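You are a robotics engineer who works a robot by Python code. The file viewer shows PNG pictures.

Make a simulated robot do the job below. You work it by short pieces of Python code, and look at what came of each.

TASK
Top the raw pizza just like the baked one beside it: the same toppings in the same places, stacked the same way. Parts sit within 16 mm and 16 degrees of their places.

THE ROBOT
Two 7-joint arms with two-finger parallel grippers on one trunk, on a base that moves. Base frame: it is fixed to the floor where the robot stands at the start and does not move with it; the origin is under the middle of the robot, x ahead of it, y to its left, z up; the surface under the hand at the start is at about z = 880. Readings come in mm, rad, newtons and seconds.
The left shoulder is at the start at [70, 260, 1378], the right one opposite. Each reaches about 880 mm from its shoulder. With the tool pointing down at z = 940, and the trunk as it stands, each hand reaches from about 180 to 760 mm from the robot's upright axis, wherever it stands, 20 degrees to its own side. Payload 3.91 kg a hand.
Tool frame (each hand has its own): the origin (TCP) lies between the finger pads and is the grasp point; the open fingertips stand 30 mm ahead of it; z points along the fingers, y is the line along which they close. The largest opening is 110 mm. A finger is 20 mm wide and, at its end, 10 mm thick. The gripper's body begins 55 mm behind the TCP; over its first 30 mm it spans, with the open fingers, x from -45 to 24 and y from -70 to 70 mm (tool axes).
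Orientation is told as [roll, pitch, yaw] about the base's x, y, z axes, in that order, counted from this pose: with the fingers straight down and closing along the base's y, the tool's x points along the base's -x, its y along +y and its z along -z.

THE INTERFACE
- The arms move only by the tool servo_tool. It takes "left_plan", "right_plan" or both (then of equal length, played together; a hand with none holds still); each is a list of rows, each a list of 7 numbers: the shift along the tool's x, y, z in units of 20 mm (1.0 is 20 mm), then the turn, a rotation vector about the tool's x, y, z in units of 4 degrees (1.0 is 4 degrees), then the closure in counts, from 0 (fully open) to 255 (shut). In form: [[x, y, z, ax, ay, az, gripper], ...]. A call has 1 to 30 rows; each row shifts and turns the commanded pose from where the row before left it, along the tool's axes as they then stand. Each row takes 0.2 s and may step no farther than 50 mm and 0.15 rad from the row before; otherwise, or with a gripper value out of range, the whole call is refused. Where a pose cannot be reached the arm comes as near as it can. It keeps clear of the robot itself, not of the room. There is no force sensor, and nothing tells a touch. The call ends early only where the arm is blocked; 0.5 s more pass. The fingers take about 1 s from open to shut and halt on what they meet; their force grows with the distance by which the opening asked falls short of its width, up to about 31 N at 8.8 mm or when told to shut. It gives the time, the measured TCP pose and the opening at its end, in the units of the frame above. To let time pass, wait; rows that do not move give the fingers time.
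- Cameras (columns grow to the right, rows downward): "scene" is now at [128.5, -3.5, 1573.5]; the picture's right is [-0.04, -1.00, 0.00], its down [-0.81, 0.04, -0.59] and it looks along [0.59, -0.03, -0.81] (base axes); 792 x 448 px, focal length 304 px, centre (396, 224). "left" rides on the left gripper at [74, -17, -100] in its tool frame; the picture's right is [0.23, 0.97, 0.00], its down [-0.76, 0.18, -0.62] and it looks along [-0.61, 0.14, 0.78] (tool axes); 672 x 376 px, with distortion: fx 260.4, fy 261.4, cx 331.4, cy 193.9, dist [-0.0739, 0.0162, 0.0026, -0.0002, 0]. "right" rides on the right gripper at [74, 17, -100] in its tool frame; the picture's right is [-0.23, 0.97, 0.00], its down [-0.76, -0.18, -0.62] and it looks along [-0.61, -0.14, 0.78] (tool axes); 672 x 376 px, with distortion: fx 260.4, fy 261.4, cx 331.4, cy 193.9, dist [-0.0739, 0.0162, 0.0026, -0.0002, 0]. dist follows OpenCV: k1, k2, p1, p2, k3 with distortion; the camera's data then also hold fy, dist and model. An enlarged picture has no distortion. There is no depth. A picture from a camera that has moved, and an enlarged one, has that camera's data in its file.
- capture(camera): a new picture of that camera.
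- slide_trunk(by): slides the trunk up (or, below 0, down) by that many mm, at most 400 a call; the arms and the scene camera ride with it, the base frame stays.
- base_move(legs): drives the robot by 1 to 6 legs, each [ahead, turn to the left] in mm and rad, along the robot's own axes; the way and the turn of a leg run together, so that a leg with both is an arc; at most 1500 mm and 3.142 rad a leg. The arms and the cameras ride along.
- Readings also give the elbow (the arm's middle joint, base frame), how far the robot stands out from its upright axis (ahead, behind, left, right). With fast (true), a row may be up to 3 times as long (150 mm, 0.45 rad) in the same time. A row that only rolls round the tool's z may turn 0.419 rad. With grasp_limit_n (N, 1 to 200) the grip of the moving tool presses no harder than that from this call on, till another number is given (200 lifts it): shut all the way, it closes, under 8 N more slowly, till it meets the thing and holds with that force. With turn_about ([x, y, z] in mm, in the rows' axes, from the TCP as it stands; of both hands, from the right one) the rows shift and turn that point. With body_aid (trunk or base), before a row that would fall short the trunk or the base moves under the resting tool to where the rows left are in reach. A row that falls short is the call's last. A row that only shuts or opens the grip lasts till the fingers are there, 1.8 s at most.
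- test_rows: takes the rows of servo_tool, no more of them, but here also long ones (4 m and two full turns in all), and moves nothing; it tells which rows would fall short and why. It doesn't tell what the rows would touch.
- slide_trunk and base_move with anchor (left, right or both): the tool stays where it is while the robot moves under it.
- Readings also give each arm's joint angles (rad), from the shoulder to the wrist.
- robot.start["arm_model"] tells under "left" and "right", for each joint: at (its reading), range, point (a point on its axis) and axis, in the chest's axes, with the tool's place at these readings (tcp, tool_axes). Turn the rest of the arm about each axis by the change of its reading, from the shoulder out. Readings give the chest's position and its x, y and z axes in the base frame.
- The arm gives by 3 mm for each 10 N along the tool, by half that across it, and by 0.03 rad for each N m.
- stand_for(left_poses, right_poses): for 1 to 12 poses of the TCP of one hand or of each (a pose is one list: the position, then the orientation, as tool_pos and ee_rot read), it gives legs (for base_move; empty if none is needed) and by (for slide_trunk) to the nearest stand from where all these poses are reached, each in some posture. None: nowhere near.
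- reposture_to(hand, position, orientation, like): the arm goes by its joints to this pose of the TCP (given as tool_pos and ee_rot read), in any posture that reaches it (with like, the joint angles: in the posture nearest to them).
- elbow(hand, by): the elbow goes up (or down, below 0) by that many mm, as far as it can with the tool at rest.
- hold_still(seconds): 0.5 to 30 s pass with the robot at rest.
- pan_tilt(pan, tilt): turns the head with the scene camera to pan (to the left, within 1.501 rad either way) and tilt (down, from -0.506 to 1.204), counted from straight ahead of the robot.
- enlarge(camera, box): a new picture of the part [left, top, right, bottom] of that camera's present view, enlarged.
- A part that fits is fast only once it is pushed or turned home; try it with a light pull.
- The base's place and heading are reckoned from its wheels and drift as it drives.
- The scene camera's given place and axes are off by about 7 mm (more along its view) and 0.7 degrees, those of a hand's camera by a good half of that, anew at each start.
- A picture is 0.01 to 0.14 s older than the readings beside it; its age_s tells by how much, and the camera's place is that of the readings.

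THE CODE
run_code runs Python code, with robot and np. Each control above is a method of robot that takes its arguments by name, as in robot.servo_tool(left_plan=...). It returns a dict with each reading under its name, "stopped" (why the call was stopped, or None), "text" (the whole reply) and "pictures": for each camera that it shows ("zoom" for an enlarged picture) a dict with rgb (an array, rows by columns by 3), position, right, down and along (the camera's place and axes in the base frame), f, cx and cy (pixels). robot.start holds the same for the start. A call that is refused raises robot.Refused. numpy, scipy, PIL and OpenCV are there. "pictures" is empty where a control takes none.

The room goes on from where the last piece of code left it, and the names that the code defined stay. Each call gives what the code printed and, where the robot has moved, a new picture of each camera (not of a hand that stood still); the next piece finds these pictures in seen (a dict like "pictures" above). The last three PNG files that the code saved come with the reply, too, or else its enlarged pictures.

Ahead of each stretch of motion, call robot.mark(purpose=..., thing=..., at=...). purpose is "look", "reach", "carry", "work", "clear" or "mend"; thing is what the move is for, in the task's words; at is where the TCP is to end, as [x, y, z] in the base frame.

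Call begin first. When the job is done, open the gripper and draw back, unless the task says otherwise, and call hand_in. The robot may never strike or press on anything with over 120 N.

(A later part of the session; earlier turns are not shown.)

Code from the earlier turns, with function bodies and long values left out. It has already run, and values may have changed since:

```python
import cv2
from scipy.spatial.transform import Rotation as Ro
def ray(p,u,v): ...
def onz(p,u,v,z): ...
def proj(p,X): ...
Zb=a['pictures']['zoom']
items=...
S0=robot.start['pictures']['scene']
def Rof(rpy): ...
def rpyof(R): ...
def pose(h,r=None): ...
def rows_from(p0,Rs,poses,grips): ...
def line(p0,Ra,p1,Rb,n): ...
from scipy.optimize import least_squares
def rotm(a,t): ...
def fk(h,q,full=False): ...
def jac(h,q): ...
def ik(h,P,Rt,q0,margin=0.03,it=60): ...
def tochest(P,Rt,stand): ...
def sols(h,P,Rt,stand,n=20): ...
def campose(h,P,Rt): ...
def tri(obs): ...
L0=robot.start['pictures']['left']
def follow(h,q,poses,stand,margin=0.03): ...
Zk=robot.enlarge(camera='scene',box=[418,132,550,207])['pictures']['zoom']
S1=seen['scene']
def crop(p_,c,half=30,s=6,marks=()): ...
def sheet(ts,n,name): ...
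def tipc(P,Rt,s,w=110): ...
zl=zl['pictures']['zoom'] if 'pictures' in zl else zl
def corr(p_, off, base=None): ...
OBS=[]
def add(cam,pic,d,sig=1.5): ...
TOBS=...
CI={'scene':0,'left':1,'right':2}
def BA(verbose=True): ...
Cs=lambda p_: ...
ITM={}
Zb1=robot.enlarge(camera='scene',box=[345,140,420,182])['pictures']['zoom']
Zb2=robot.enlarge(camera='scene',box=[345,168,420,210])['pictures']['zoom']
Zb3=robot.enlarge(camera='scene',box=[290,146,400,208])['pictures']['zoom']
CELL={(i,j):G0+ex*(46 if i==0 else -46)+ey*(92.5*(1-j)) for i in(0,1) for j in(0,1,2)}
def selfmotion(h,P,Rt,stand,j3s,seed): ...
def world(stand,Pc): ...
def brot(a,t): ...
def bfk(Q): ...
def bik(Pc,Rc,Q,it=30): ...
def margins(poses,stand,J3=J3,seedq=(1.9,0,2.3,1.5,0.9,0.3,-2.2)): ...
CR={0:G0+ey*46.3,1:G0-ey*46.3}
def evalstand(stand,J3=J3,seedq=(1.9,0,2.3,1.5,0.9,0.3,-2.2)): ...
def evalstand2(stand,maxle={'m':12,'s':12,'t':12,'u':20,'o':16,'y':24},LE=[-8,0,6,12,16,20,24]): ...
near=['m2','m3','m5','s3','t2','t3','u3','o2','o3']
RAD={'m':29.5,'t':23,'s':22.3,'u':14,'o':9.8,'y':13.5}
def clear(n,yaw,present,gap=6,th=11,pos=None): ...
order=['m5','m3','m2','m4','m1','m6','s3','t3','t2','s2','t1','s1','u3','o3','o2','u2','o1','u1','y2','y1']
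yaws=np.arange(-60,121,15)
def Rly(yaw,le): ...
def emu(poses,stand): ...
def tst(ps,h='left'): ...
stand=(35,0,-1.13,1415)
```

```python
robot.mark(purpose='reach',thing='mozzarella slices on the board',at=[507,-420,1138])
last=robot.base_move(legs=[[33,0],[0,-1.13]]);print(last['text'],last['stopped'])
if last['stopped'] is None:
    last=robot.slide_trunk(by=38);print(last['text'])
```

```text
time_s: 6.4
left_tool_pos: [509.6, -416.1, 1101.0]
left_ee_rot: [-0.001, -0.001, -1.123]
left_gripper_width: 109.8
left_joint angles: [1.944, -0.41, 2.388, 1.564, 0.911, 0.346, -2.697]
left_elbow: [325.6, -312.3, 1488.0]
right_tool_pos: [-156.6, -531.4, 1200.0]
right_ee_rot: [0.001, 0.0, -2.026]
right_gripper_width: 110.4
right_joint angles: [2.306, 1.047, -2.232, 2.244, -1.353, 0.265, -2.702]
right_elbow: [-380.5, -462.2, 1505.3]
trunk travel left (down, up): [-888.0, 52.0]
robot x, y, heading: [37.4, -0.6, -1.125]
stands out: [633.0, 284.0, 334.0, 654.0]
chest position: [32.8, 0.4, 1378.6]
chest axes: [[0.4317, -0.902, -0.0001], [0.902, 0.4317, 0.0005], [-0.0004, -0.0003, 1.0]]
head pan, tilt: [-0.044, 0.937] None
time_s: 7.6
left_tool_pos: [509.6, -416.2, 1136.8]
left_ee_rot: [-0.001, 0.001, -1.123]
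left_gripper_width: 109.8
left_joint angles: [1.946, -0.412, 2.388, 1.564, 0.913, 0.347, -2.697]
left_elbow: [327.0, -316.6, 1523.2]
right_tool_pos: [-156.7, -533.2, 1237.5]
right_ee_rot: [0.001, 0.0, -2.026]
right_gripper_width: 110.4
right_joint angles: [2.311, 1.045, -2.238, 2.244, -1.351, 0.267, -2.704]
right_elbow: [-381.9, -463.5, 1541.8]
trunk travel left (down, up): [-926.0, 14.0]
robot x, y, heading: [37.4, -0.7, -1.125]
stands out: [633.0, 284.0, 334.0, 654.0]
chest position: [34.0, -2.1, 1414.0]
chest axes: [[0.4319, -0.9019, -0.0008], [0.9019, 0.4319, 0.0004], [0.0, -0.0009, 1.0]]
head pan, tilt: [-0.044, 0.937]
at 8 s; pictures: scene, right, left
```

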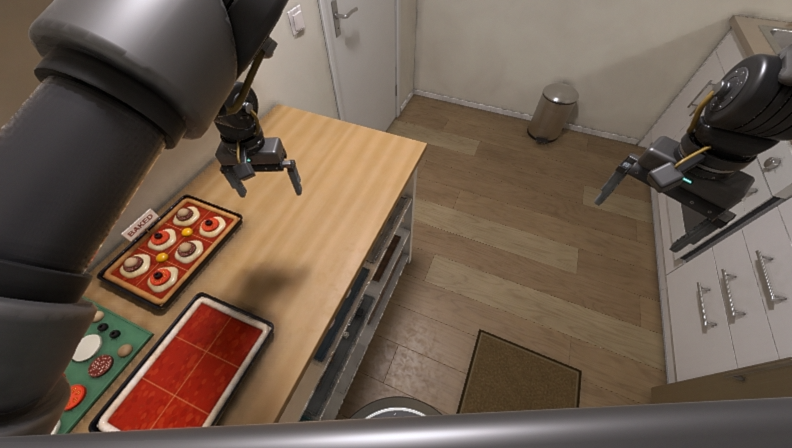

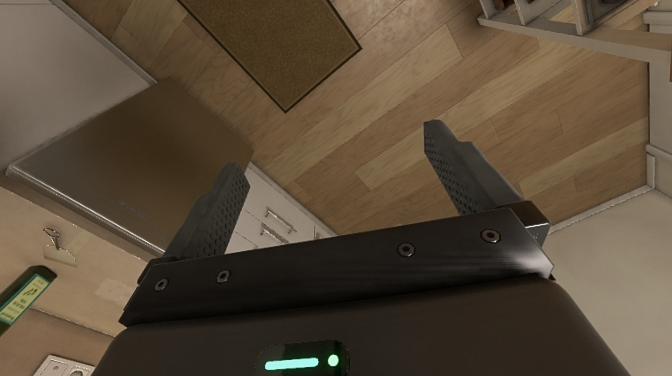

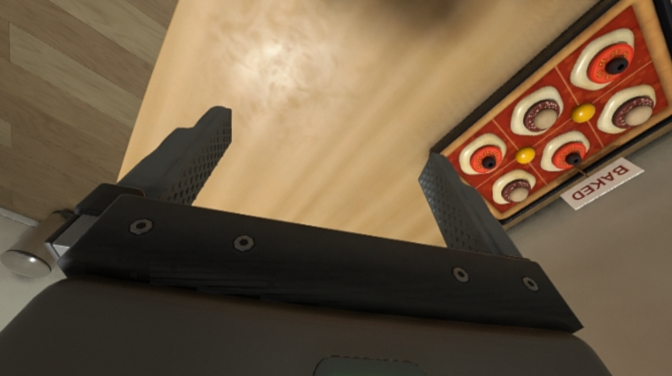

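```python
S2=seen['scene'];L2=seen['left'];read2=last;PL2=pose('left')
def Z(cam,box): return robot.enlarge(camera=cam,box=[int(round(x)) for x in box])['pictures']['zoom']
z2a=Z('scene',[50,285,300,435]);z2b=Z('scene',[70,190,280,312]);z2c=Z('left',[430,0,672,230])
```

```text
at 8 s; pictures: 092_zoom.png, 093_zoom.png, 094_zoom.png
```

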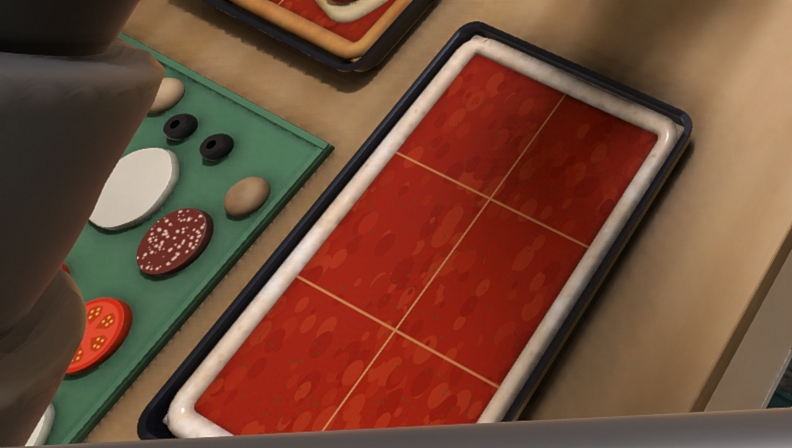

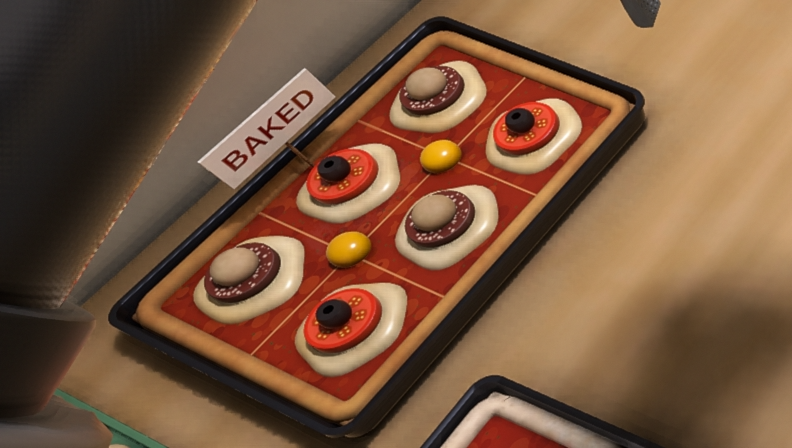

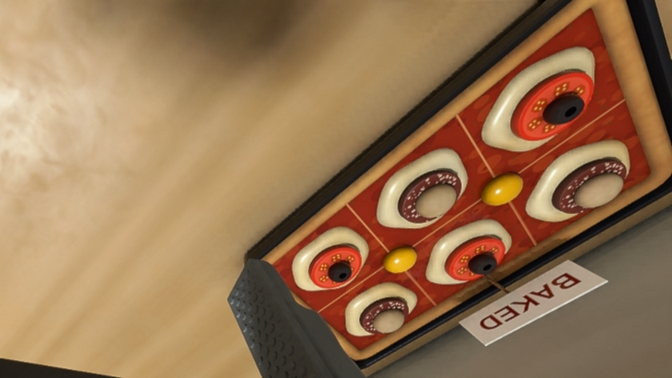

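```python
OLD={id(o[1]) for o in OBS}|{id(S0),id(S1),id(Zb1),id(Zb2),id(Zb3),id(L0)}
add('scene',z2a,{'A':(396,330),'B':(490,199),'bNR':(334,147),'u3':(247,196),'o3':(216,147),'s3':(171,241)})
add('scene',z2b,{'Y1':(349,249),'Y2':(441,156),'O1':(329,310),'O2':(517,117),'O3':(330,165),'U1':(234,265),'g1':(198,162),'g2':(305,69),'g3':(235,189),'g4':(334,96)})
add('left',z2c,{'Y1':(502,189),'Y2':(400,260),'O1':(571,112),'O2':(341,275),'O3':(486,267),'U1':(599,191),'g1':(608,281),'g2':(486,346),'g3':(568,260),'g4':(459,322)},2)
OBS=[o for o in OBS if o[2][0]!='c']
ZG=[['A','B'],['Y1','Y2'],['O1','O2','O3'],['g1','g2'],['g3','g4'],['bNL','bNR']]
def fproj(p_,X):
    d=np.array(X,float)-p_['position']
    x,y,z=d@p_['right'],d@p_['down'],d@p_['along'];x=x/z;y=y/z
    if p_.get('dist') is not None:
        k1,k2,p1,p2,_=p_['dist'];r2=x*x+y*y;f=1+k1*r2+k2*r2*r2
        x,y=x*f+2*p1*x*y+p2*(r2+2*x*x),y*f+p1*(r2+2*y*y)+2*p2*x*y
    return np.stack([p_['cx']+p_['f']*x,p_['cy']+p_.get('fy',p_['f'])*y],-1)
proj=fproj
ZPRI={}
def BA(verbose=True,show=None):
    from collections import Counter
    cnt=Counter(o[2] for o in OBS);names=sorted(n for n in cnt if cnt[n]>1)
    ob=[o for o in OBS if o[2] in names]
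    X0=[tri([(o[1],o[3],o[4]) for o in ob if o[2]==n])[0] for n in names]
    pics={}
    for o in ob: pics.setdefault(id(o[1]),[o[0],o[1],[],[],[]]);e=pics[id(o[1])];e[2].append(names.index(o[2]));e[3].append(o[3:5]);e[4].append(o[5])
    x0=np.r_[np.zeros(18),10,55,30,0,0,0,np.ravel(X0)]
    def res(x,det=False):
        r=[];X=x[24:].reshape(-1,3)
        for k,(cam,pic,ii,uv,s) in pics.items():
            cp=corr(pic,x[6*CI[cam]:6*CI[cam]+6],x[21:24] if k in OLD else None)
            e=(proj(cp,X[ii])-uv)/np.array(s)[:,None];r+=list(e.ravel())
            if det:
                for i,ee in zip(ii,e):
                    if np.linalg.norm(ee)>1.8: print('  big',cam,names[i],ee)
        for cam,pic,(P,Rt),(sx,sy),u,v,s in TOBS: r+=list((proj(corr(pic,x[6*CI[cam]:6*CI[cam]+6]),P+Rt@(x[18:21]*[sx,sy,1]))-[u,v])/s)
        r+=list(x[0:3]/0.009)+list(x[3:6]/5)
        for i in(6,12): r+=list(x[i:i+3]/0.005)+list(x[i+3:i+6]/3)
        r+=list((x[18:21]-[10,55,30])/[1,0.5,1])+list(x[21:24]/[10,10,0.03])
        for g in ZG:
            g=[names.index(n) for n in g if n in names]
            if len(g)>1: r+=list((X[g,2]-X[g,2].mean())/0.4)
        for n,(z,s) in ZPRI.items():
            if n in names: r.append((X[names.index(n),2]-z)/s)
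        return np.array(r)
    s=least_squares(res,x0,x_scale='jac',loss='soft_l1')
    x=s.x;cov=np.linalg.inv(s.jac.T@s.jac);sd=np.sqrt(np.diag(cov))
    if verbose:
        for c_,i in CI.items(): print(c_,np.degrees(x[6*i:6*i+3]),x[6*i+3:6*i+6],'sd',np.degrees(sd[6*i:6*i+3]),sd[6*i+3:6*i+6])
        print('tip',x[18:21],'base',x[21:23],np.degrees(x[23]),'rms',np.sqrt(np.mean(res(x,True)**2)))
        for i,n in enumerate(names):
            if show is None or n in show or n[0].islower() and n[0]!='g': print(n,x[24+3*i:27+3*i],sd[24+3*i:27+3*i])
    return {c_:x[6*i:6*i+6] for c_,i in CI.items()},{n:x[24+3*i:27+3*i] for i,n in enumerate(names)},x[21:24]
OFF,PT,BOFF=BA()
def C(cam,pic): return corr(pic,OFF[cam],BOFF if id(pic) in OLD else None)
```

```text
scene [-0.58 -0.25  0.11] [0.8  2.82 1.85] sd [0.16 0.12 0.08] [1.61 1.89 1.23]
left [-0.17  0.09  0.02] [-2.24  4.75  3.18] sd [0.26 0.15 0.12] [0.69 1.11 1.61]
right [-0.01  0.18  0.08] [ 0.52  1.01 -5.89] sd [0.16 0.15 0.13] [0.68 0.89 1.72]
  big left bNL [-3.27  0.69]
tip [ 9.7  55.62 30.17] base [1.4  1.13] 0.5767013017618033 rms 0.49230319569576075
A [536.93  -9.63 895.12] [4.49 1.56 6.16]
B [ 538.77 -101.58  895.13] [4.35 1.19 6.17]
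O1 [ 769.42 -194.6   921.79] [2.65 1.25 2.61]
O2 [ 769.44 -370.72  921.68] [2.8  1.4  2.65]
O3 [ 865.   -282.52  921.7 ] [3.14 1.35 2.64]
U1 [ 863.53 -194.69  916.49] [2.75 1.4  2.46]
Y1 [ 816.6  -238.46  900.02] [3.11 1.29 2.93]
Y2 [ 817.14 -327.01  899.97] [3.2  1.37 2.95]
bNL [687.91 277.57 884.45] [3.53 2.35 2.89]
bNR [688.25 -83.21 884.46] [2.59 1.43 2.84]
g1 [ 899.79 -237.64  966.87] [3.35 1.37 2.65]
g2 [ 899.49 -327.23  966.88] [3.47 1.4  2.68]
g3 [ 897.8  -237.68  933.31] [3.55 1.39 2.87]
g4 [ 898.9  -327.74  933.37] [3.68 1.44 2.9 ]
m3 [737.47 226.64 891.87] [5.64 2.25 6.14]
o3 [763.33 -47.84 892.36] [2.78 1.49 2.79]
s3 [733.8   12.12 892.57] [2.85 1.51 2.94]
u3 [712.58 -31.09 889.58] [2.57 1.4  2.67]
at 8 s; pictures: none, as the robot has not moved
```

```python
ZT={'m':890.5,'t':890.5,'s':890.5,'y':895,'u':890.5,'o':892}
def update_items():
    for k,(u,v) in items.items(): ITM[k]=onz(C('scene',Zb),u,v,ZT[k[0]])
    global RIM
    cs=np.array([onz(C('scene',Zb),*uv,885) for uv in [(131,79),(711,64),(743,381),(67,402)]])[:,:2]
    RIM=cs
update_items();print(RIM);print({k:v[:2] for k,v in ITM.items()})
def rimdist(pts):
    d=[]
    for i in range(4):
        a_,b_=RIM[i],RIM[(i+1)%4];t=(b_-a_)/np.linalg.norm(b_-a_);nrm=np.array([t[1],-t[0]])
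        if (RIM.mean(0)-a_)@nrm<0: nrm=-nrm
        d.append(((pts-a_)@nrm).min())
    return min(d)
def fclear(n,yaw,s,g,present,th=10.5):
    c_=ITM[n][:2];r=RAD[n[0]];ux=np.array([np.cos(yaw),np.sin(yaw)]);uy=np.array([-ux[1],ux[0]])
    fc=c_+s*uy*(r+g+th/2);best=99
    for k in present:
        if k==n: continue
        d_=ITM[k][:2]-fc;e=np.maximum(np.abs([d_@ux,d_@uy])-[10,th/2],0)
        best=min(best,np.linalg.norm(e)-RAD[k[0]])
    cs=np.array([fc+a_*10*ux+b_*th/2*uy for a_ in(1,-1) for b_ in(1,-1)])
    return min(best,rimdist(cs))
GS=np.arange(1,8.1,0.5)
def room(n,yaw,present):
    o=[]
    for s in(1,-1):
        v=[min(g,fclear(n,np.radians(yaw),s,g,present)) for g in GS];i=int(np.argmax(v));o.append((v[i],GS[i]))
    return min(o[0][0],o[1][0]),o[0][1],o[1][1]
order=['m3','m2','m4','m1','m5','t3','s3','t2','m6','s2','t1','s1','u3','o3','u2','o2','o1','u1','y2','y1']
yaws=np.arange(-30,136,15);print('   ',yaws)
for i,n in enumerate(order): print(n,' '.join('%4.1f'%room(n,y,order[i:])[0] for y in yaws))
```

```text
[[943.63 273.17]
 [943.85 -77.31]
 [694.42 -78.5 ]
 [693.18 272.09]]
{'m1': array([898.59, 227.8 ]), 'm2': array([806.29, 236.06]), 'm3': array([738.94, 227.07]), 'm4': array([844.93, 152.6 ]), 'm5': array([732.31, 142.87]), 'm6': array([798.93,  -2.11]), 't1': array([865.86,  77.69]), 't2': array([800.37,  77.58]), 't3': array([734.8 ,  76.81]), 's1': array([922.64, 103.  ]), 's2': array([865.04,  12.04]), 's3': array([735.22,  11.48]), 'y1': array([911.54, 156.16]), 'y2': array([912.53, -47.78]), 'u1': array([915.83,  40.5 ]), 'u2': array([840.99, -59.32]), 'u3': array([711.29, -31.17]), 'o1': array([879.05, -40.46]), 'o2': array([802.67, -47.72]), 'o3': array([762.69, -47.91])}
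    [-30 -15   0  15  30  45  60  75  90 105 120 135]
m3  3.0  2.0  2.5  2.0  2.9  5.5  3.0 -2.4 -3.1 -3.1 -2.5  3.5
m2 -3.9 -5.7 -4.5 -5.7 -4.0  0.4  5.0  8.0  8.0  8.0  5.3  0.6
m4  8.0  8.0  7.0  7.3  6.8  8.0  8.0  6.5  6.5  6.0  8.0  8.0
m1  3.0  2.0  2.5  2.0  2.9  5.5  2.8  1.9  2.5  1.9  2.8  5.5
m5  4.5  1.0  1.5  0.9  3.0  2.0 -1.8 -3.5 -2.4 -3.5 -1.9  1.8
t3  6.0  4.0  4.5  4.0  5.9  6.0  3.5  3.0  3.5  3.0  3.5  5.9
s3  1.0 -0.3  2.0  8.0  8.0  2.5  0.4  1.3  0.6  1.3  2.4 -0.3
t2  8.0  7.5  8.0  7.6  8.0  8.0  5.6  3.7  4.5  3.7  5.5  8.0
m6  4.0 -4.0 -5.2 -5.8 -0.2  8.0  8.0  4.0  2.0  2.5  2.1  4.0
s2  5.8  4.0  4.8  4.0  5.0  8.0  8.0  8.0  7.2  5.0  5.5  5.0
t1  6.1  8.0  8.0  8.0  7.5  7.0  7.0  7.3  3.0  2.6  3.0  2.5
s1 -4.5  2.3  3.4  2.3 -4.4 -9.9 -13.2 -14.1 -12.7 -14.1 -13.2 -9.9
u3 -4.4  0.7  6.9  0.9 -4.3 -8.0 -10.0 -10.2 -8.5 -10.2 -10.1 -8.1
o3  4.0  4.0  4.9  4.0  4.0  5.0  4.3  4.0  4.9  4.1  4.2  5.0
u2 -8.6 -8.8 -7.1 -8.7 -8.6 -6.7 -3.0  1.8  2.0  2.0 -2.9 -6.6
o2  4.0  4.0  4.9  4.0  4.0  5.0  7.5  8.0  8.0  8.0  7.5  5.0
o1  7.7  7.5  8.0  7.0  1.9 -2.1 -2.1 -0.6 -1.3 -2.7  0.2  5.4
u1  4.5  8.0  8.0  8.0  4.5  2.0  0.9  0.7  1.5  0.7  0.9  2.0
y2  2.0  2.0  2.6  2.0  2.0  3.1  2.9  2.6  3.5  2.6  2.9  3.2
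y1  7.5  8.0  8.0  8.0  7.5  4.6  3.3  3.0  4.0  3.0  3.3  4.6
at 8 s; pictures: none, as the robot has not moved
```

```python
def cnt(w): return float(np.clip(255*(1-w/110.),0,255))
def plan(p0,Ra,wps,acc=550,wmax=0.68):
    # wps: (pos,R,blend,speed to it); returns poses each 0.2 s and the leg parameter of each
    P=[np.array(p0,float)]+[np.array(w[0],float) for w in wps];Rs=[Ra]+[w[1] for w in wps]
    n=len(wps);Ls=[np.linalg.norm(P[i+1]-P[i]) for i in range(n)]
    bl=[0]+[min(wps[i][2],Ls[i]*(0.5 if i>0 else 0.95),Ls[i+1]*(0.5 if i<n-2 else 0.95)) for i in range(n-1)]+[0]
    pts=[];par=[]
    for i in range(n):
        u=(P[i+1]-P[i])/max(Ls[i],1e-9)
        for s in np.linspace(bl[i],Ls[i]-bl[i+1],40): pts.append(P[i]+u*s);par.append(i+s/max(Ls[i],1e-9))
        if i<n-1 and bl[i+1]>0:
            u2=(P[i+2]-P[i+1])/Ls[i+1];b=bl[i+1]
            for t in np.linspace(0,1,32)[1:-1]:
                pts.append((1-t)**2*(P[i+1]-u*b)+2*t*(1-t)*P[i+1]+t*t*(P[i+1]+u2*b))
                par.append((1-t)**2*(i+1-b/Ls[i])+2*t*(1-t)*(i+1)+t*t*(i+1+b/Ls[i+1]))
    pts=np.array(pts);par=np.array(par)
    k=np.r_[True,np.linalg.norm(np.diff(pts,axis=0),axis=1)>1e-6];pts=pts[k];par=par[k]
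    def Rat(a):
        i=min(int(a),n-1);t=a-i;t=0.7*t+0.3*(3*t*t-2*t**3)
        return Rs[i]@Ro.from_rotvec(t*Ro.from_matrix(Rs[i].T@Rs[i+1]).as_rotvec()).as_matrix()
    RR=Ro.from_matrix(np.array([Rat(a) for a in par]))
    ds=np.linalg.norm(np.diff(pts,axis=0),axis=1);da=(RR[:-1].inv()*RR[1:]).magnitude()
    v=np.array([wps[min(int(a),n-1)][3] for a in par],float)
    v[:-1]=np.minimum(v[:-1],wmax*ds/np.maximum(da,1e-9));v[1:]=np.minimum(v[1:],wmax*ds/np.maximum(da,1e-9))
    T=np.diff(pts,axis=0)/ds[:,None];kap=np.linalg.norm(np.diff(T,axis=0),axis=1)/(0.5*(ds[1:]+ds[:-1]))
    v[1:-1]=np.minimum(v[1:-1],np.maximum(30,np.sqrt(acc/np.maximum(kap,1e-9))))
    v[0]=20;v[-1]=12
    for i in range(len(ds)): v[i+1]=min(v[i+1],np.sqrt(v[i]**2+2*acc*ds[i]))
    for i in range(len(ds))[::-1]: v[i]=min(v[i],np.sqrt(v[i+1]**2+2*0.7*acc*ds[i]))
    t=np.r_[0,np.cumsum(2*ds/(v[1:]+v[:-1]))];N=max(1,int(np.ceil(t[-1]/0.2)))
    ts=np.linspace(0,t[-1],N+1)[1:];aa=np.interp(ts,t,par)
    return [(np.array([np.interp(s,t,pts[:,j]) for j in range(3)]),Rat(min(a,n))) for s,a in zip(ts,aa)],aa
LOG=[]
def run(ps,gs,purpose,thing,test=True,**kw):
    global last
    p,R=pose('left');rows=rows_from(p,R,ps,gs)
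    if test:
        t=robot.test_rows(left_plan=rows)['text']
        if 'every row' not in t: raise RuntimeError(t)
    if purpose: robot.mark(purpose=purpose,thing=thing,at=[round(float(x),1) for x in ps[-1][0]])
    last=robot.servo_tool(left_plan=rows,**kw)
    q,Q=pose('left')
    print(purpose,thing,len(rows),'rows; at',q,'err',q-ps[-1][0],'rot err deg',np.degrees(Ro.from_matrix(Q@ps[-1][1].T).as_rotvec()),'w',last['left_gripper_width'],'stopped',last['stopped'])
    print('   q',last['left_joint angles'],'elbow',last['left_elbow'],'t',last['time_s'])
    LOG.append((purpose,thing,ps[-1],last))
    if last['stopped']: raise RuntimeError(last['text'])
    return last
p,R=pose('left')
ps,aa=plan(p,R,[([670,40,1020],Rly(15,0),0,230)])
gs=np.linspace(0,cnt(100),len(ps))*0
run(ps,gs,'reach','mozzarella slice')
L3=last['pictures']['left'] if 'left' in last['pictures'] else robot.capture(camera='left')['pictures']['left'];PL3=pose('left')
z3a=Z('left',[60,0,360,200]);z3b=Z('left',[230,40,530,240])
```

```text
reach mozzarella slice 14 rows; at [ 672.1   39.2 1021.9] err [ 2.1 -0.8  1.9] rot err deg [-0.1  -0.09  0.07] w 109.8 stopped None
   q [1.607, 0.492, 2.117, 1.979, 1.035, -0.185, -2.595] elbow [621.6, -154.4, 1412.0] t 10.8
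at 11 s; pictures: scene, left, 098_zoom.png, 099_zoom.png
```

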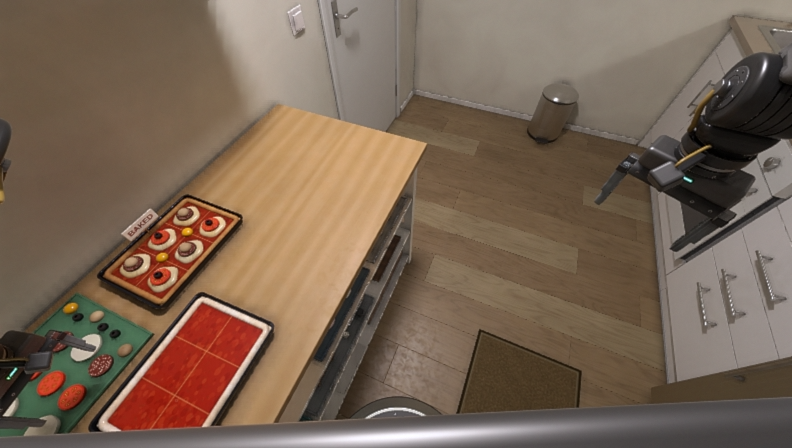

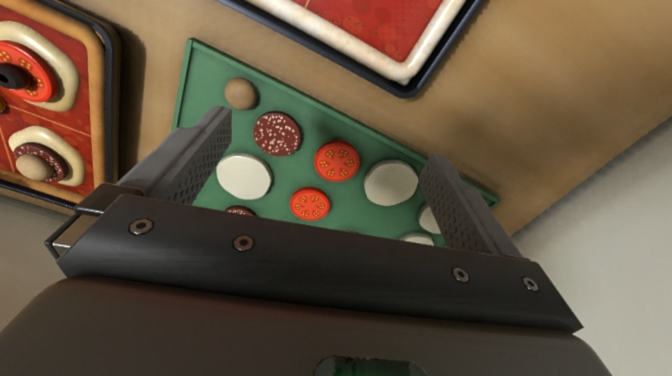

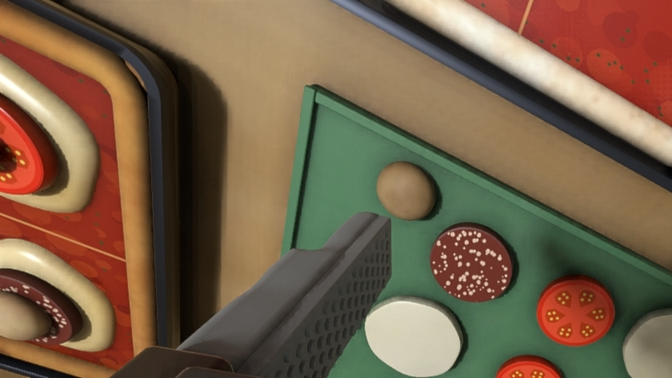

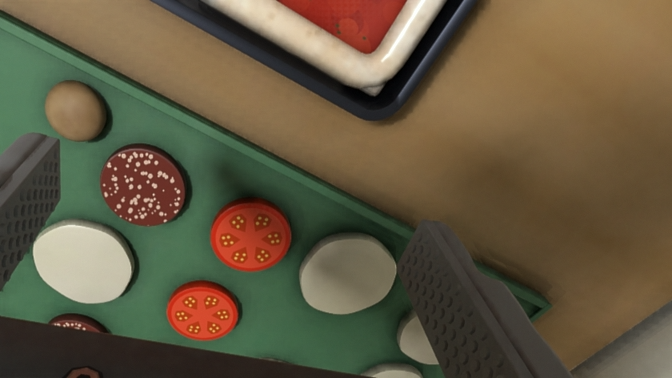

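```python
def ortho(cp,x0,x1,y0,y1,z,s=2.0):
    # picture: up = +x, left = +y
    xs=x1-(np.arange(int((x1-x0)*s))+.5)/s;ys=y1-(np.arange(int((y1-y0)*s))+.5)/s
    X=np.stack(np.broadcast_arrays(xs[:,None],ys[None,:],np.full((1,1),float(z))),-1)
    uv=proj(cp,X).astype(np.float32)
    return cv2.remap(cp['rgb'],uv[...,0],uv[...,1],cv2.INTER_CUBIC),lambda P:((y1-P[1])*s-.5,(x1-P[0])*s-.5),lambda u,v:np.array([x1-(v+.5)/s,y1-(u+.5)/s,z])
def drawc(im,f,P,r,s,col=(0,255,0)):
    u,v=f(P);cv2.circle(im,(int(u*16),int(v*16)),int(r*s*16),col,1,cv2.LINE_AA,4);cv2.drawMarker(im,(int(round(u)),int(round(v))),col,cv2.MARKER_CROSS,7,1)
z3c=Z('scene',[0,290,200,440])
ts=[]
for cam,pic in [('scene',Zb),('left',z3b),('scene',z3c),('left',z3a)]:
    im,f,g=ortho(C(cam,pic),670,870,-90,200,890.5,2.2)
    for k in ITM: drawc(im,f,ITM[k],RAD[k[0]],2.2)
    ts.append(im)
sheet(ts,2,'o.png')
```

```text
at 11 s; pictures: o.png
```

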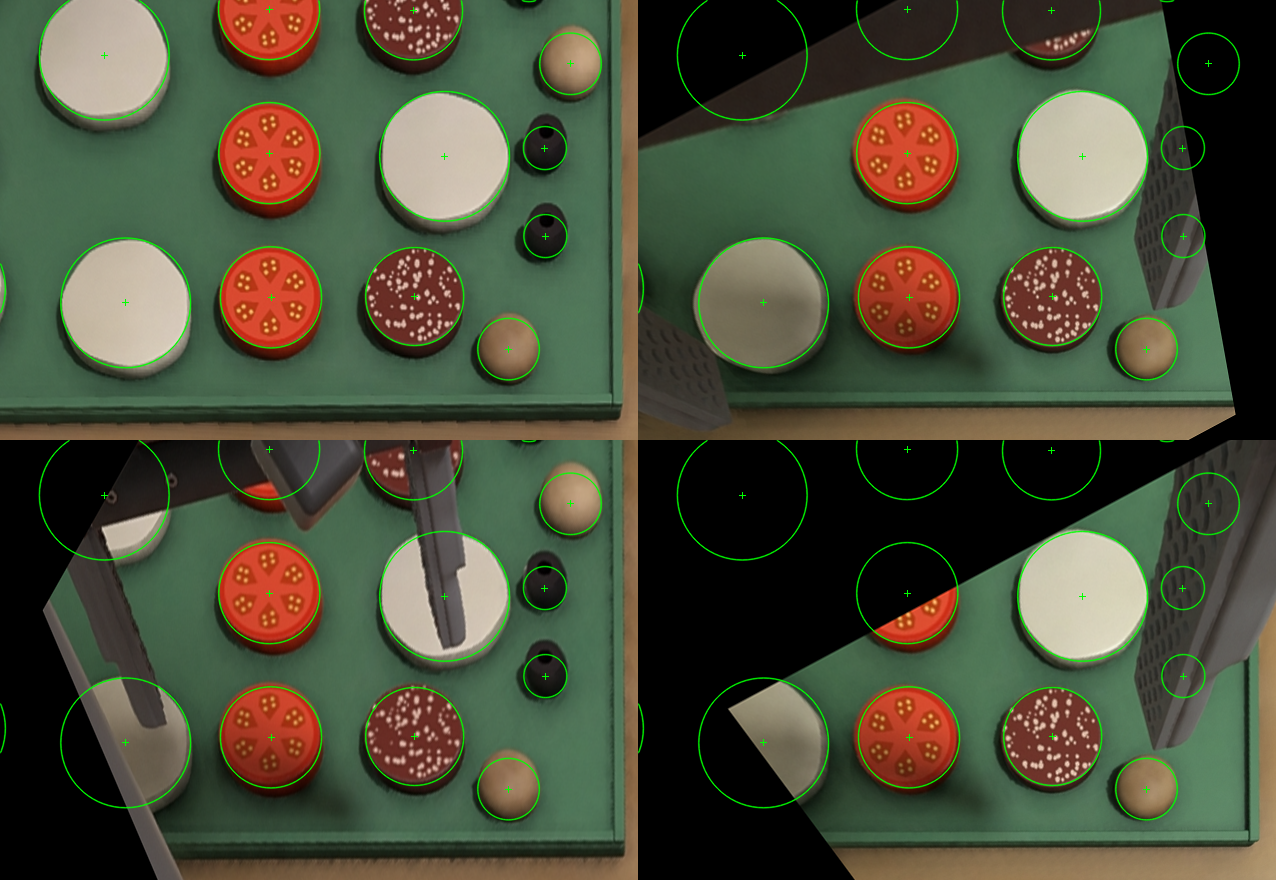

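```python
def match(n,cam,pic,z=None,srch=6,s=3.,P=None):
    z=z or ZT[n[0]];r=RAD[n[0]]-1.5;P0=onz(C('scene',Zb),*items[n],z);P=P0 if P is None else P
    T,f0,g0=ortho(C('scene',Zb),P0[0]-r,P0[0]+r,P0[1]-r,P0[1]+r,z,s)
    I,f,g=ortho(C(cam,pic),P[0]-r-srch,P[0]+r+srch,P[1]-r-srch,P[1]+r+srch,z,s)
    hp=lambda a:(lambda b:cv2.GaussianBlur(b,(0,0),1.5)-cv2.GaussianBlur(b,(0,0),6))(a[...,1].astype(np.float32))
    T=hp(T);I=hp(I);h=T.shape[0];yy,xx=np.mgrid[:T.shape[0],:T.shape[1]];c0=f0(P0)
    T=T*(np.hypot(xx-c0[0],yy-c0[1])<(r-1)*s)
    M=cv2.matchTemplate(I,T.astype(np.float32),cv2.TM_CCOEFF_NORMED);j,i=np.unravel_index(M.argmax(),M.shape)
    di=dj=0
    if 0<i<M.shape[1]-1 and 0<j<M.shape[0]-1:
        di=.5*(M[j,i-1]-M[j,i+1])/(M[j,i-1]-2*M[j,i]+M[j,i+1]);dj=.5*(M[j-1,i]-M[j+1,i])/(M[j-1,i]-2*M[j,i]+M[j+1,i])
    X=g(i+di+c0[0],j+dj+c0[1])
    return X,M.max(),proj(C(cam,pic),X)
OBS=[o for o in OBS if o[2] not in('s3','m3','u3','o3')]
add('scene',Zb,{k:items[k] for k in('t1','t2','t3','s1','s2','s3')},1.0)
ZG.append(['t1','t2','t3']);ZG.append(['s1','s2','s3'])
for cam,pic,ns in [('left',z3b,['t2','t3','s3']),('scene',z3c,['t2','t3','s3']),('left',zl,['s3'])]:
    for n in ns:
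        X,sc,uv=match(n,cam,pic);print(cam,n,X-ITM[n],round(sc,2));add(cam,pic,{n:tuple(uv)},1.2)
add('left',z3a,{'bNR':(305,86)});add('left',z3b,{'bNL':(551,307)},2.5)
OFF,PT,BOFF=BA(show=['A','B','Y1','O1']);update_items()
p,R=pose('left')
rm=room('m3',45,list(ITM));print(rm)
tg=np.array([*ITM['m3'][:2],955])
ps,aa=plan(p,R,[(tg,Rly(45,0),0,230)])
run(ps,np.linspace(0,cnt(71),len(ps)),'reach','mozzarella slice')
L4=last['pictures']['left'];z4=Z('left',[190,30,490,230])
```

```text
left t2 [1.09 1.24 0.  ] 0.85
left t3 [-0.11  1.23  0.  ] 0.84
left s3 [-0.39  0.22  0.  ] 0.89
scene t2 [1.6  0.27 0.  ] 0.88
scene t3 [1.6  0.27 0.  ] 0.86
scene s3 [1.55 0.25 0.  ] 0.92
left s3 [ 0.12 -2.61  0.  ] 0.9
scene [-0.57 -0.29  0.11] [1.26 2.94 1.77] sd [0.12 0.1  0.06] [1.4  1.57 1.1 ]
left [-0.12  0.09  0.09] [-2.24  4.78  3.12] sd [0.22 0.13 0.1 ] [0.64 1.06 1.57]
right [-0.04  0.21  0.04] [ 0.45  0.96 -6.02] sd [0.16 0.15 0.13] [0.67 0.9  1.7 ]
  big left bNL [-2.7   0.97]
  big scene bNR [-1.94 -1.44]
tip [ 9.71 55.64 30.17] base [2.21 1.87] 0.5111998399263682 rms 0.5180862539143183
A [537.93  -9.39 894.52] [3.5  0.99 5.47]
B [ 539.76 -101.45  894.54] [3.44 0.79 5.48]
O1 [ 769.78 -194.52  921.96] [2.44 0.78 2.54]
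Y1 [ 817.03 -238.4   900.16] [2.92 0.86 2.85]
bNL [688.36 278.49 885.62] [1.94 2.79 2.54]
bNR [689.24 -83.46 885.52] [1.43 0.99 2.51]
s3 [732.8   11.49 894.32] [1.49 0.8  2.31]
t2 [797.24  77.06 895.09] [2.7  1.26 3.23]
t3 [731.98  76.33 895.1 ] [2.16 1.16 3.2 ]
(np.float64(5.558389995446181), np.float64(6.0), np.float64(8.0))
reach mozzarella slice 7 rows; at [739.8 229.7 955.6] err [-0.41  2.49  0.6 ] rot err deg [ 0.12  0.04 -0.31] w 71.2 stopped None
   q [1.332, 1.037, 2.363, 1.401, 0.974, -0.026, -2.143] elbow [673.6, 49.2, 1354.3] t 12.7
Traceback (most recent call last):
  File "code26", line 28, in <module>
    L4=last['pictures']['left'];z4=Z('left',[190,30,490,230])
       ~~~~~~~~~~~~~~~~^^^^^^^^
KeyError: 'left'
at 13 s; pictures: scene, left
```

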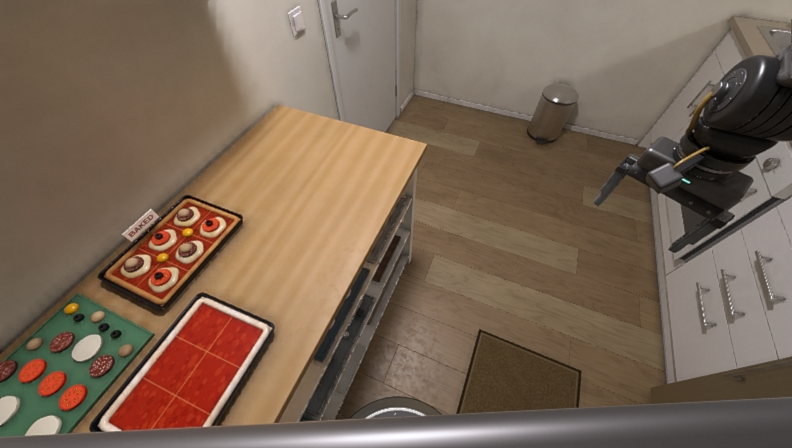

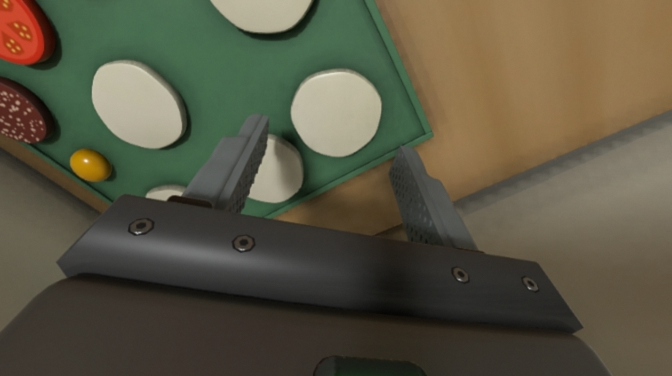

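```python
def look():
    global last
    r=robot.capture(camera='left');
    if 'left_tool_pos' in r: last=r
    return r['pictures']['left']
L4=look();print(last['left_tool_pos'],last['left_ee_rot'],last['left_gripper_width'],L4['position'],last['time_s'],last['chest position']);PL4=pose('left');W4=last['left_gripper_width']
z4=Z('left',[230,50,450,190]);z4b=Z('left',[0,0,300,200]);z4c=Z('scene',[0,290,200,440])
```

```text
[739.8, 229.7, 955.6] [0.002, -0.001, 0.78] 71.2 [ 698.6  166.  1054.3] 12.7 [34.1, 0.0, 1416.3]
at 13 s; pictures: 106_zoom.png, 107_zoom.png, 108_zoom.png
```

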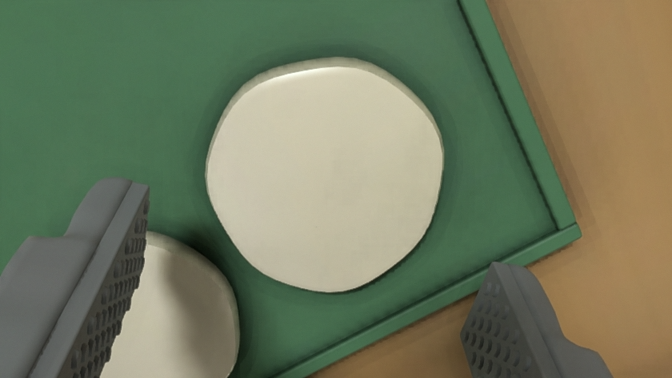

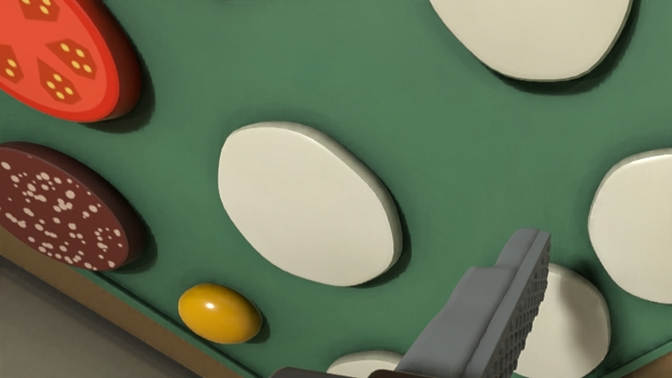

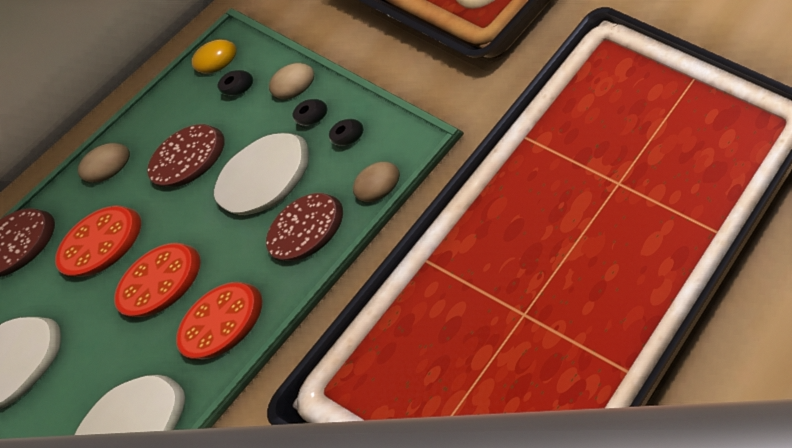

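```python
def addtip(pic,PR,w,pts,sig=2):
    P,Rt=PR
    for (sx,sy),(u,v) in pts.items(): TOBS.append(('left',pic,(P+Rt@np.array([0,sy*(w-110)/2,0]),Rt),(sx,sy),u,v,sig))
addtip(z4,PL4,W4,{(1,-1):(149,185),(-1,-1):(143,266),(1,1):(493,263),(-1,1):(461,335)},2.5)
def topface(n,cam,pic,z=None,s=3.,P=None,dbg=None):
    # centroid of a mozzarella's top face: silhouette shrunk by the side that faces the camera
    z=z or ZT['m'];P=ITM[n] if P is None else P;cp=C(cam,pic);h=42
    I,f,g=ortho(cp,P[0]-h,P[0]+h,P[1]-h,P[1]+h,z,s);I=I.astype(float)
    m=((I[...,0]>0.85*I[...,1])&(I[...,2]>0.68*I[...,0])&(I.mean(2)>70)).astype(np.uint8)
    m=cv2.morphologyEx(m,cv2.MORPH_OPEN,np.ones((5,5)))
    nl,lab=cv2.connectedComponents(m);m=(lab==lab[int(h*s),int(h*s)])
    d=(cp['position'][:2]-P[:2])/(cp['position'][2]-z)*6.5
    M=np.float32([[1,0,d[1]*s],[0,1,d[0]*s]])
    m2=m&(cv2.warpAffine(m.astype(np.uint8),M,m.shape[::-1])>0)
    yy,xx=np.nonzero(m2);X=g(xx.mean(),yy.mean())
    if dbg is not None:
        J=I.astype(np.uint8).copy();cv2.drawContours(J,cv2.findContours(m2.astype(np.uint8),0,1)[0],-1,(255,0,0),1);dbg.append(J)
    return X,np.sqrt(m2.sum()/np.pi)/s,proj(cp,X)
ZT.update(m=893,t=893,s=893);update_items();dbg=[]
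for cam,pic,ns in [('scene',Zb,['m1','m2','m3','m4','m5','m6']),('left',z4,['m3']),('left',z4b,['m4']),('left',z3b,['m5']),('left',z3a,['m6']),('scene',z4c,['m6']),('left',zl,['m3'])]:
    for n in ns:
        X,r,uv=topface(n,cam,pic,dbg=dbg);print(cam,n,X-ITM[n],round(r,2));add(cam,pic,{n:tuple(uv)},1.2 if cam=='scene' else 2)
        if pic is Zb: items[n]=tuple(uv)
sheet(dbg,4,'o.png')
for cam,pic,ns in [('scene',z4c,['t1','t2','t3','s2','s3']),('left',z4b,['s1'])]:
    for n in ns:
        X,sc,uv=match(n,cam,pic);print(cam,n,X-ITM[n],round(sc,2));add(cam,pic,{n:tuple(uv)},1.2 if cam=='scene' else 2)
add('left',z4,{'bNL':(581,236)},3);add('left',z4b,{'y1':(220,313)},2);add('scene',Zb,{'y1':items['y1']},1.2)
add('scene',z4c,{'A':(525,315),'B':(620,184),'bNR':(463,132)})
ZG.append(['m1','m2','m3','m4','m5','m6'])
OFF,PT,BOFF=BA(show=['A','B','Y1','O1'])
```

```text
scene m1 [2.92 0.7  0.  ] 27.99
scene m2 [1.94 0.06 0.  ] 28.15
scene m3 [1.65 0.83 0.  ] 28.21
scene m4 [ 1.82 -0.01  0.  ] 28.16
scene m5 [ 0.72 -0.61  0.  ] 28.22
scene m6 [ 1.46 -0.32  0.  ] 28.01
left m3 [-2.11  1.89  0.  ] 28.63
left m4 [ 0.04 -0.26  0.  ] 28.14
left m5 [0.89 2.52 0.  ] 27.7
left m6 [ 1.24 -0.04  0.  ] 28.18
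scene m6 [ 2.42 -0.03  0.  ] 28.24
left m3 [2.65 0.41 0.  ] 28.46
scene t1 [1.06 0.26 0.  ] 0.9
scene t2 [0.98 0.18 0.  ] 0.88
scene t3 [0.91 0.1  0.  ] 0.88
scene s2 [1.08 0.21 0.  ] 0.93
scene s3 [0.96 0.04 0.  ] 0.93
left s1 [-1.08 -1.    0.  ] 0.84
scene [-0.5  -0.29  0.08] [1.14 3.67 1.52] sd [0.09 0.08 0.05] [1.16 1.28 1.05]
left [-0.04  0.17  0.02] [-2.67  5.15  2.14] sd [0.17 0.11 0.09] [0.41 0.85 1.49]
right [-0.05  0.26  0.01] [ 0.3   1.1  -7.21] sd [0.16 0.14 0.12] [0.64 0.91 1.65]
  big scene bNL [-1.46  1.3 ]
  big left bNL [-2.7   0.49]
  big scene bNR [-1.89 -1.42]
  big left bNL [ 0.26 -1.95]
  big left bNR [ 1.88 -1.22]
  big scene bNR [-1.92 -1.13]
tip [ 9.66 56.05 30.22] base [1.48 1.3 ] 0.5337921623089943 rms 0.5469190284584315
A [536.77  -9.52 895.61] [3.15 0.86 5.05]
B [ 538.68 -101.55  895.62] [3.11 0.63 5.06]
O1 [ 767.97 -194.08  923.88] [2.1  0.63 2.38]
Y1 [ 815.16 -237.82  902.2 ] [2.51 0.72 2.66]
bNL [685.55 277.71 886.92] [1.04 1.49 2.34]
bNR [688.08 -83.35 886.69] [1.4  0.96 2.31]
m3 [735.21 226.25 897.3 ] [0.79 0.91 2.06]
m4 [840.73 151.59 897.24] [1.49 0.85 2.09]
m5 [728.16 141.19 897.26] [1.35 0.97 2.09]
m6 [795.    -2.43 897.25] [1.6  0.71 2.1 ]
s1 [917.68 102.21 895.74] [1.79 0.88 2.06]
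s2 [860.77  12.02 895.69] [1.77 0.79 2.09]
s3 [731.75  11.33 895.64] [1.23 0.6  2.05]
t1 [862.73  77.42 894.65] [2.53 0.96 2.73]
t2 [797.62  77.26 894.64] [2.19 0.89 2.72]
t3 [732.21  76.45 894.65] [1.79 0.83 2.69]
y1 [913.96 156.68 893.5 ] [4.57 1.03 3.85]
at 13 s; pictures: o.png
```

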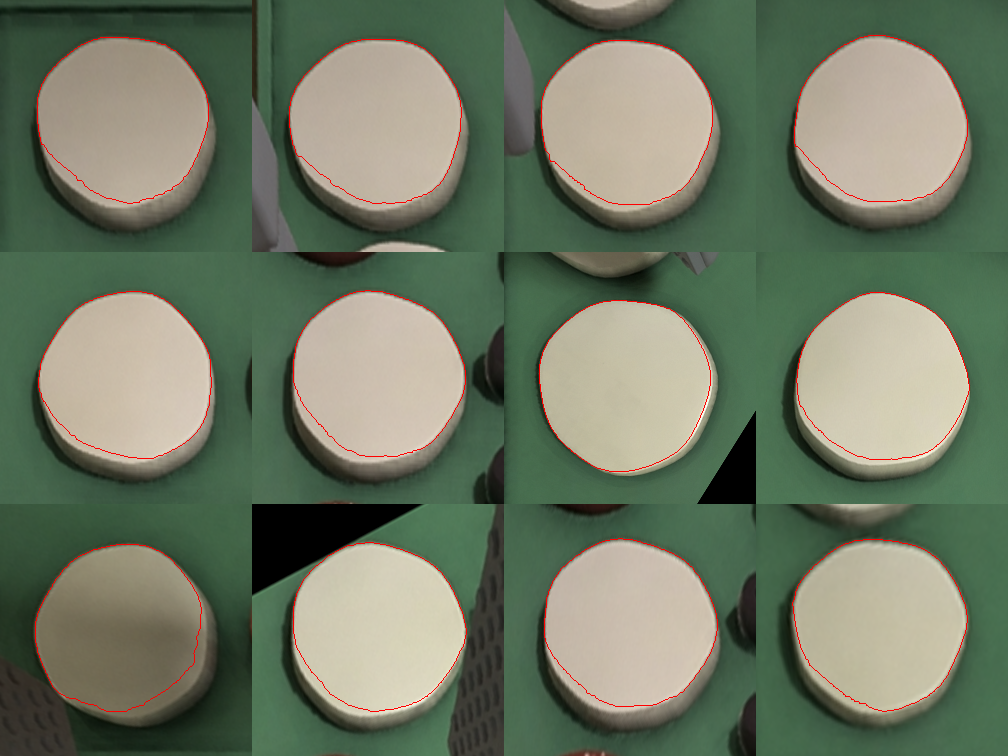

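```python
ZT.update(m=895,t=895,s=895,u=894,o=895,y=899);update_items()
X,r,uv=topface('m3','left',z4);print(X,r,ITM['m3'],RIM)
tg=np.array([X[0]+0.3,X[1]-0.5,918.5])
p,R=pose('left')
ps,aa=plan(p,R,[([tg[0],tg[1],932],Rly(45,0),6,70),(tg,Rly(45,0),0,40)])
run(ps,[cnt(71)]*len(ps),'reach','mozzarella slice')
L5=look();PL5=pose('left');z5=Z('left',[230,70,450,210]);z5b=Z('left',[0,0,300,200])
```

```text
[735.56 227.27 895.  ] 28.41995165915669 [737.38 226.7  895.  ] [[945.08 273.71]
 [945.23 -77.31]
 [695.13 -78.5 ]
 [693.92 272.42]]
reach mozzarella slice 4 rows; at [736.1 223.7 917.3] err [ 0.24 -3.07 -1.2 ] rot err deg [-0.08 -0.    0.21] w 71.2 stopped None
   q [1.166, 1.007, 2.494, 1.321, 0.963, -0.073, -2.063] elbow [664.3, 47.6, 1320.0] t 13.8
at 14 s; pictures: scene, left, 112_zoom.png, 113_zoom.png
```

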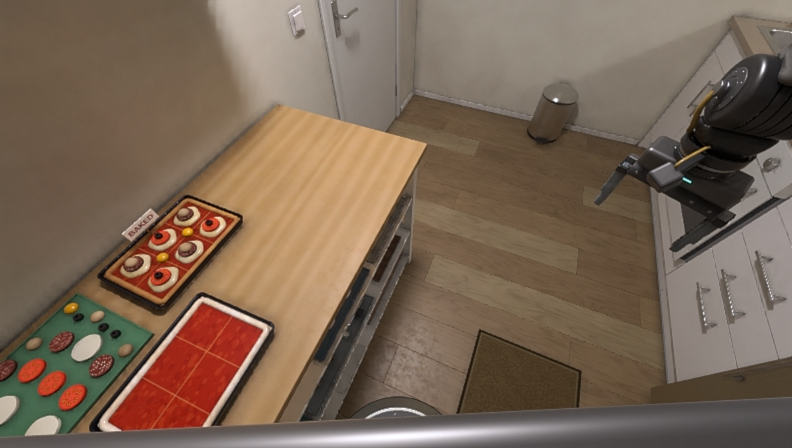

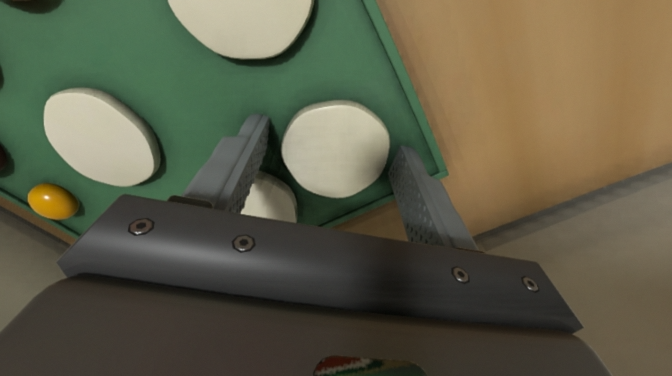

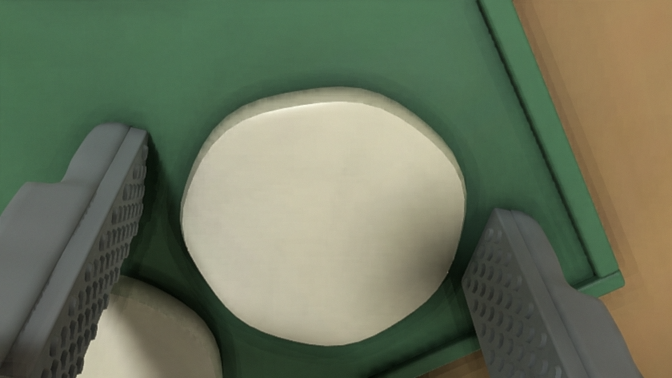

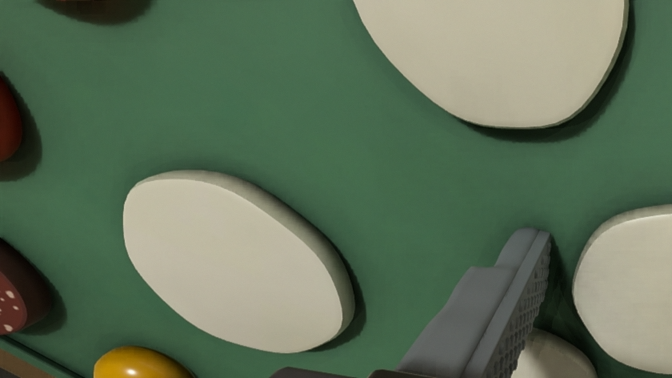

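```python
print([ (l[3]['chest position'],l[3]['chest axes'][2]) for l in LOG])
for z in (889,892,895,898):
    print(z,[ (topface(n,'left',pic,z=z)[0][:2],round(topface(n,'left',pic,z=z)[1],2)) for n,pic in [('m3',z4),('m3',z5),('m4',z4b),('m4',z5b)]])
ts=[]
for cam,pic in [('scene',Zb),('left',z4),('left',z5)]:
    im,f,g=ortho(C(cam,pic),675,785,180,290,893,4)
    for k in ITM: drawc(im,f,ITM[k],28.5,4)
    P,Rt=PL5
    for s in(1,-1):
        cs=[f(P+Rt@np.array([x,s*y,30])) for x,y in[(10,35.6),(10,45.6),(-10,45.6),(-10,35.6)]]
        cv2.polylines(im,[np.int32(cs)],True,(255,0,255),1)
    ts.append(im)
sheet(ts,3,'o.png')
```

```text
[([33.4, -0.3, 1414.3], [0.0001, -0.0001, 1.0]), ([34.1, 0.0, 1416.3], [0.0, -0.0002, 1.0]), ([34.5, -0.0, 1415.8], [0.0002, 0.0, 1.0])]
889 [(array([736.72, 229.39]), np.float64(29.52)), (array([737.5, 230.6]), np.float64(29.68)), (array([847.56, 150.84]), np.float64(29.12)), (array([850.46, 150.87]), np.float64(28.99))]
892 [(array([736.14, 228.32]), np.float64(28.97)), (array([736.66, 229.17]), np.float64(28.93)), (array([845.2 , 151.16]), np.float64(28.46)), (array([847.11, 151.12]), np.float64(28.24))]
895 [(array([735.56, 227.27]), np.float64(28.42)), (array([735.86, 227.71]), np.float64(28.18)), (array([842.64, 151.49]), np.float64(27.91)), (array([843.89, 151.43]), np.float64(27.4))]
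898 [(array([734.97, 226.2 ]), np.float64(27.88)), (array([735.02, 226.22]), np.float64(27.45)), (array([840.1 , 151.81]), np.float64(27.35)), (array([840.48, 151.72]), np.float64(26.67))]
at 14 s; pictures: o.png
```

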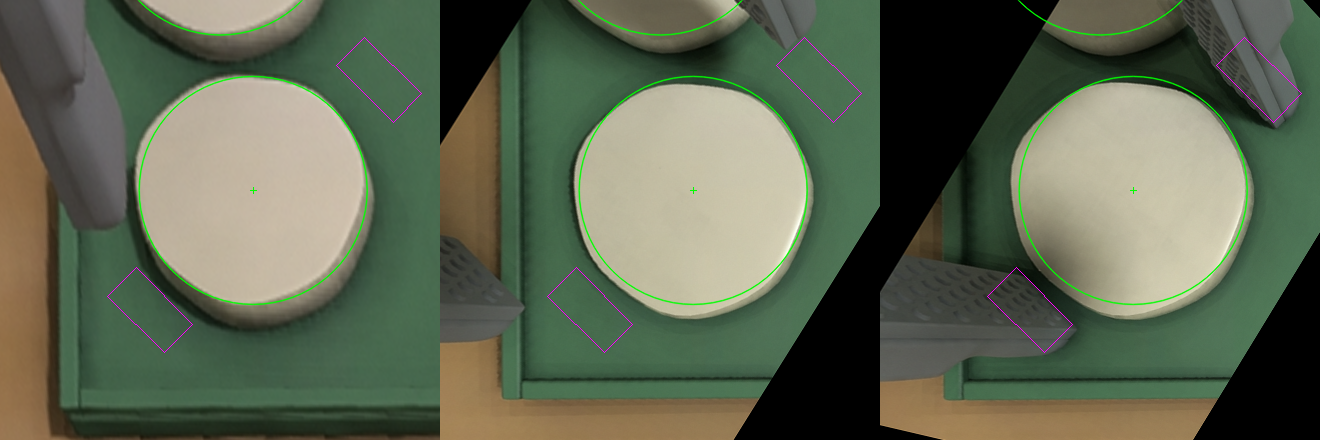

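```python
def grip(c_,**kw):
    global last
    last=robot.servo_tool(left_plan=[[0,0,0,0,0,0,float(c_)]],**kw)
    print('grip',last['left_gripper_width'],last['left_tool_pos'],last['time_s'],last['stopped']);return last['left_gripper_width']
robot.mark(purpose='reach',thing='mozzarella slice',at=last['left_tool_pos'])
grip(255,grasp_limit_n=10)
L6=look();PL6=pose('left');z6=Z('left',[230,70,450,210])
print(topface('m3','left',z6))
ts=[]
for cam,pic in [('scene',Zk),('scene',z2b)]:
  for z in (895,909):
    im,f,g=ortho(C(cam,pic),700,930,-440,-130,z,2)
    for i in(1,-1):
        for j in(1,0,-1): drawc(im,f,np.array([815.4+47.5*i-0.3*j,-282.1+88*j+0.2*i]),22.5 if z>900 else 30,2)
    ts.append(im)
sheet(ts,2,'o.png')
```

```text
grip 57.4 [735.4, 224.8, 917.2] 15.3 None
(array([738.07, 227.43, 895.  ]), np.float64(28.10899985838044), array([315.86, 240.51]))
at 15 s; pictures: scene, left, o.png
```

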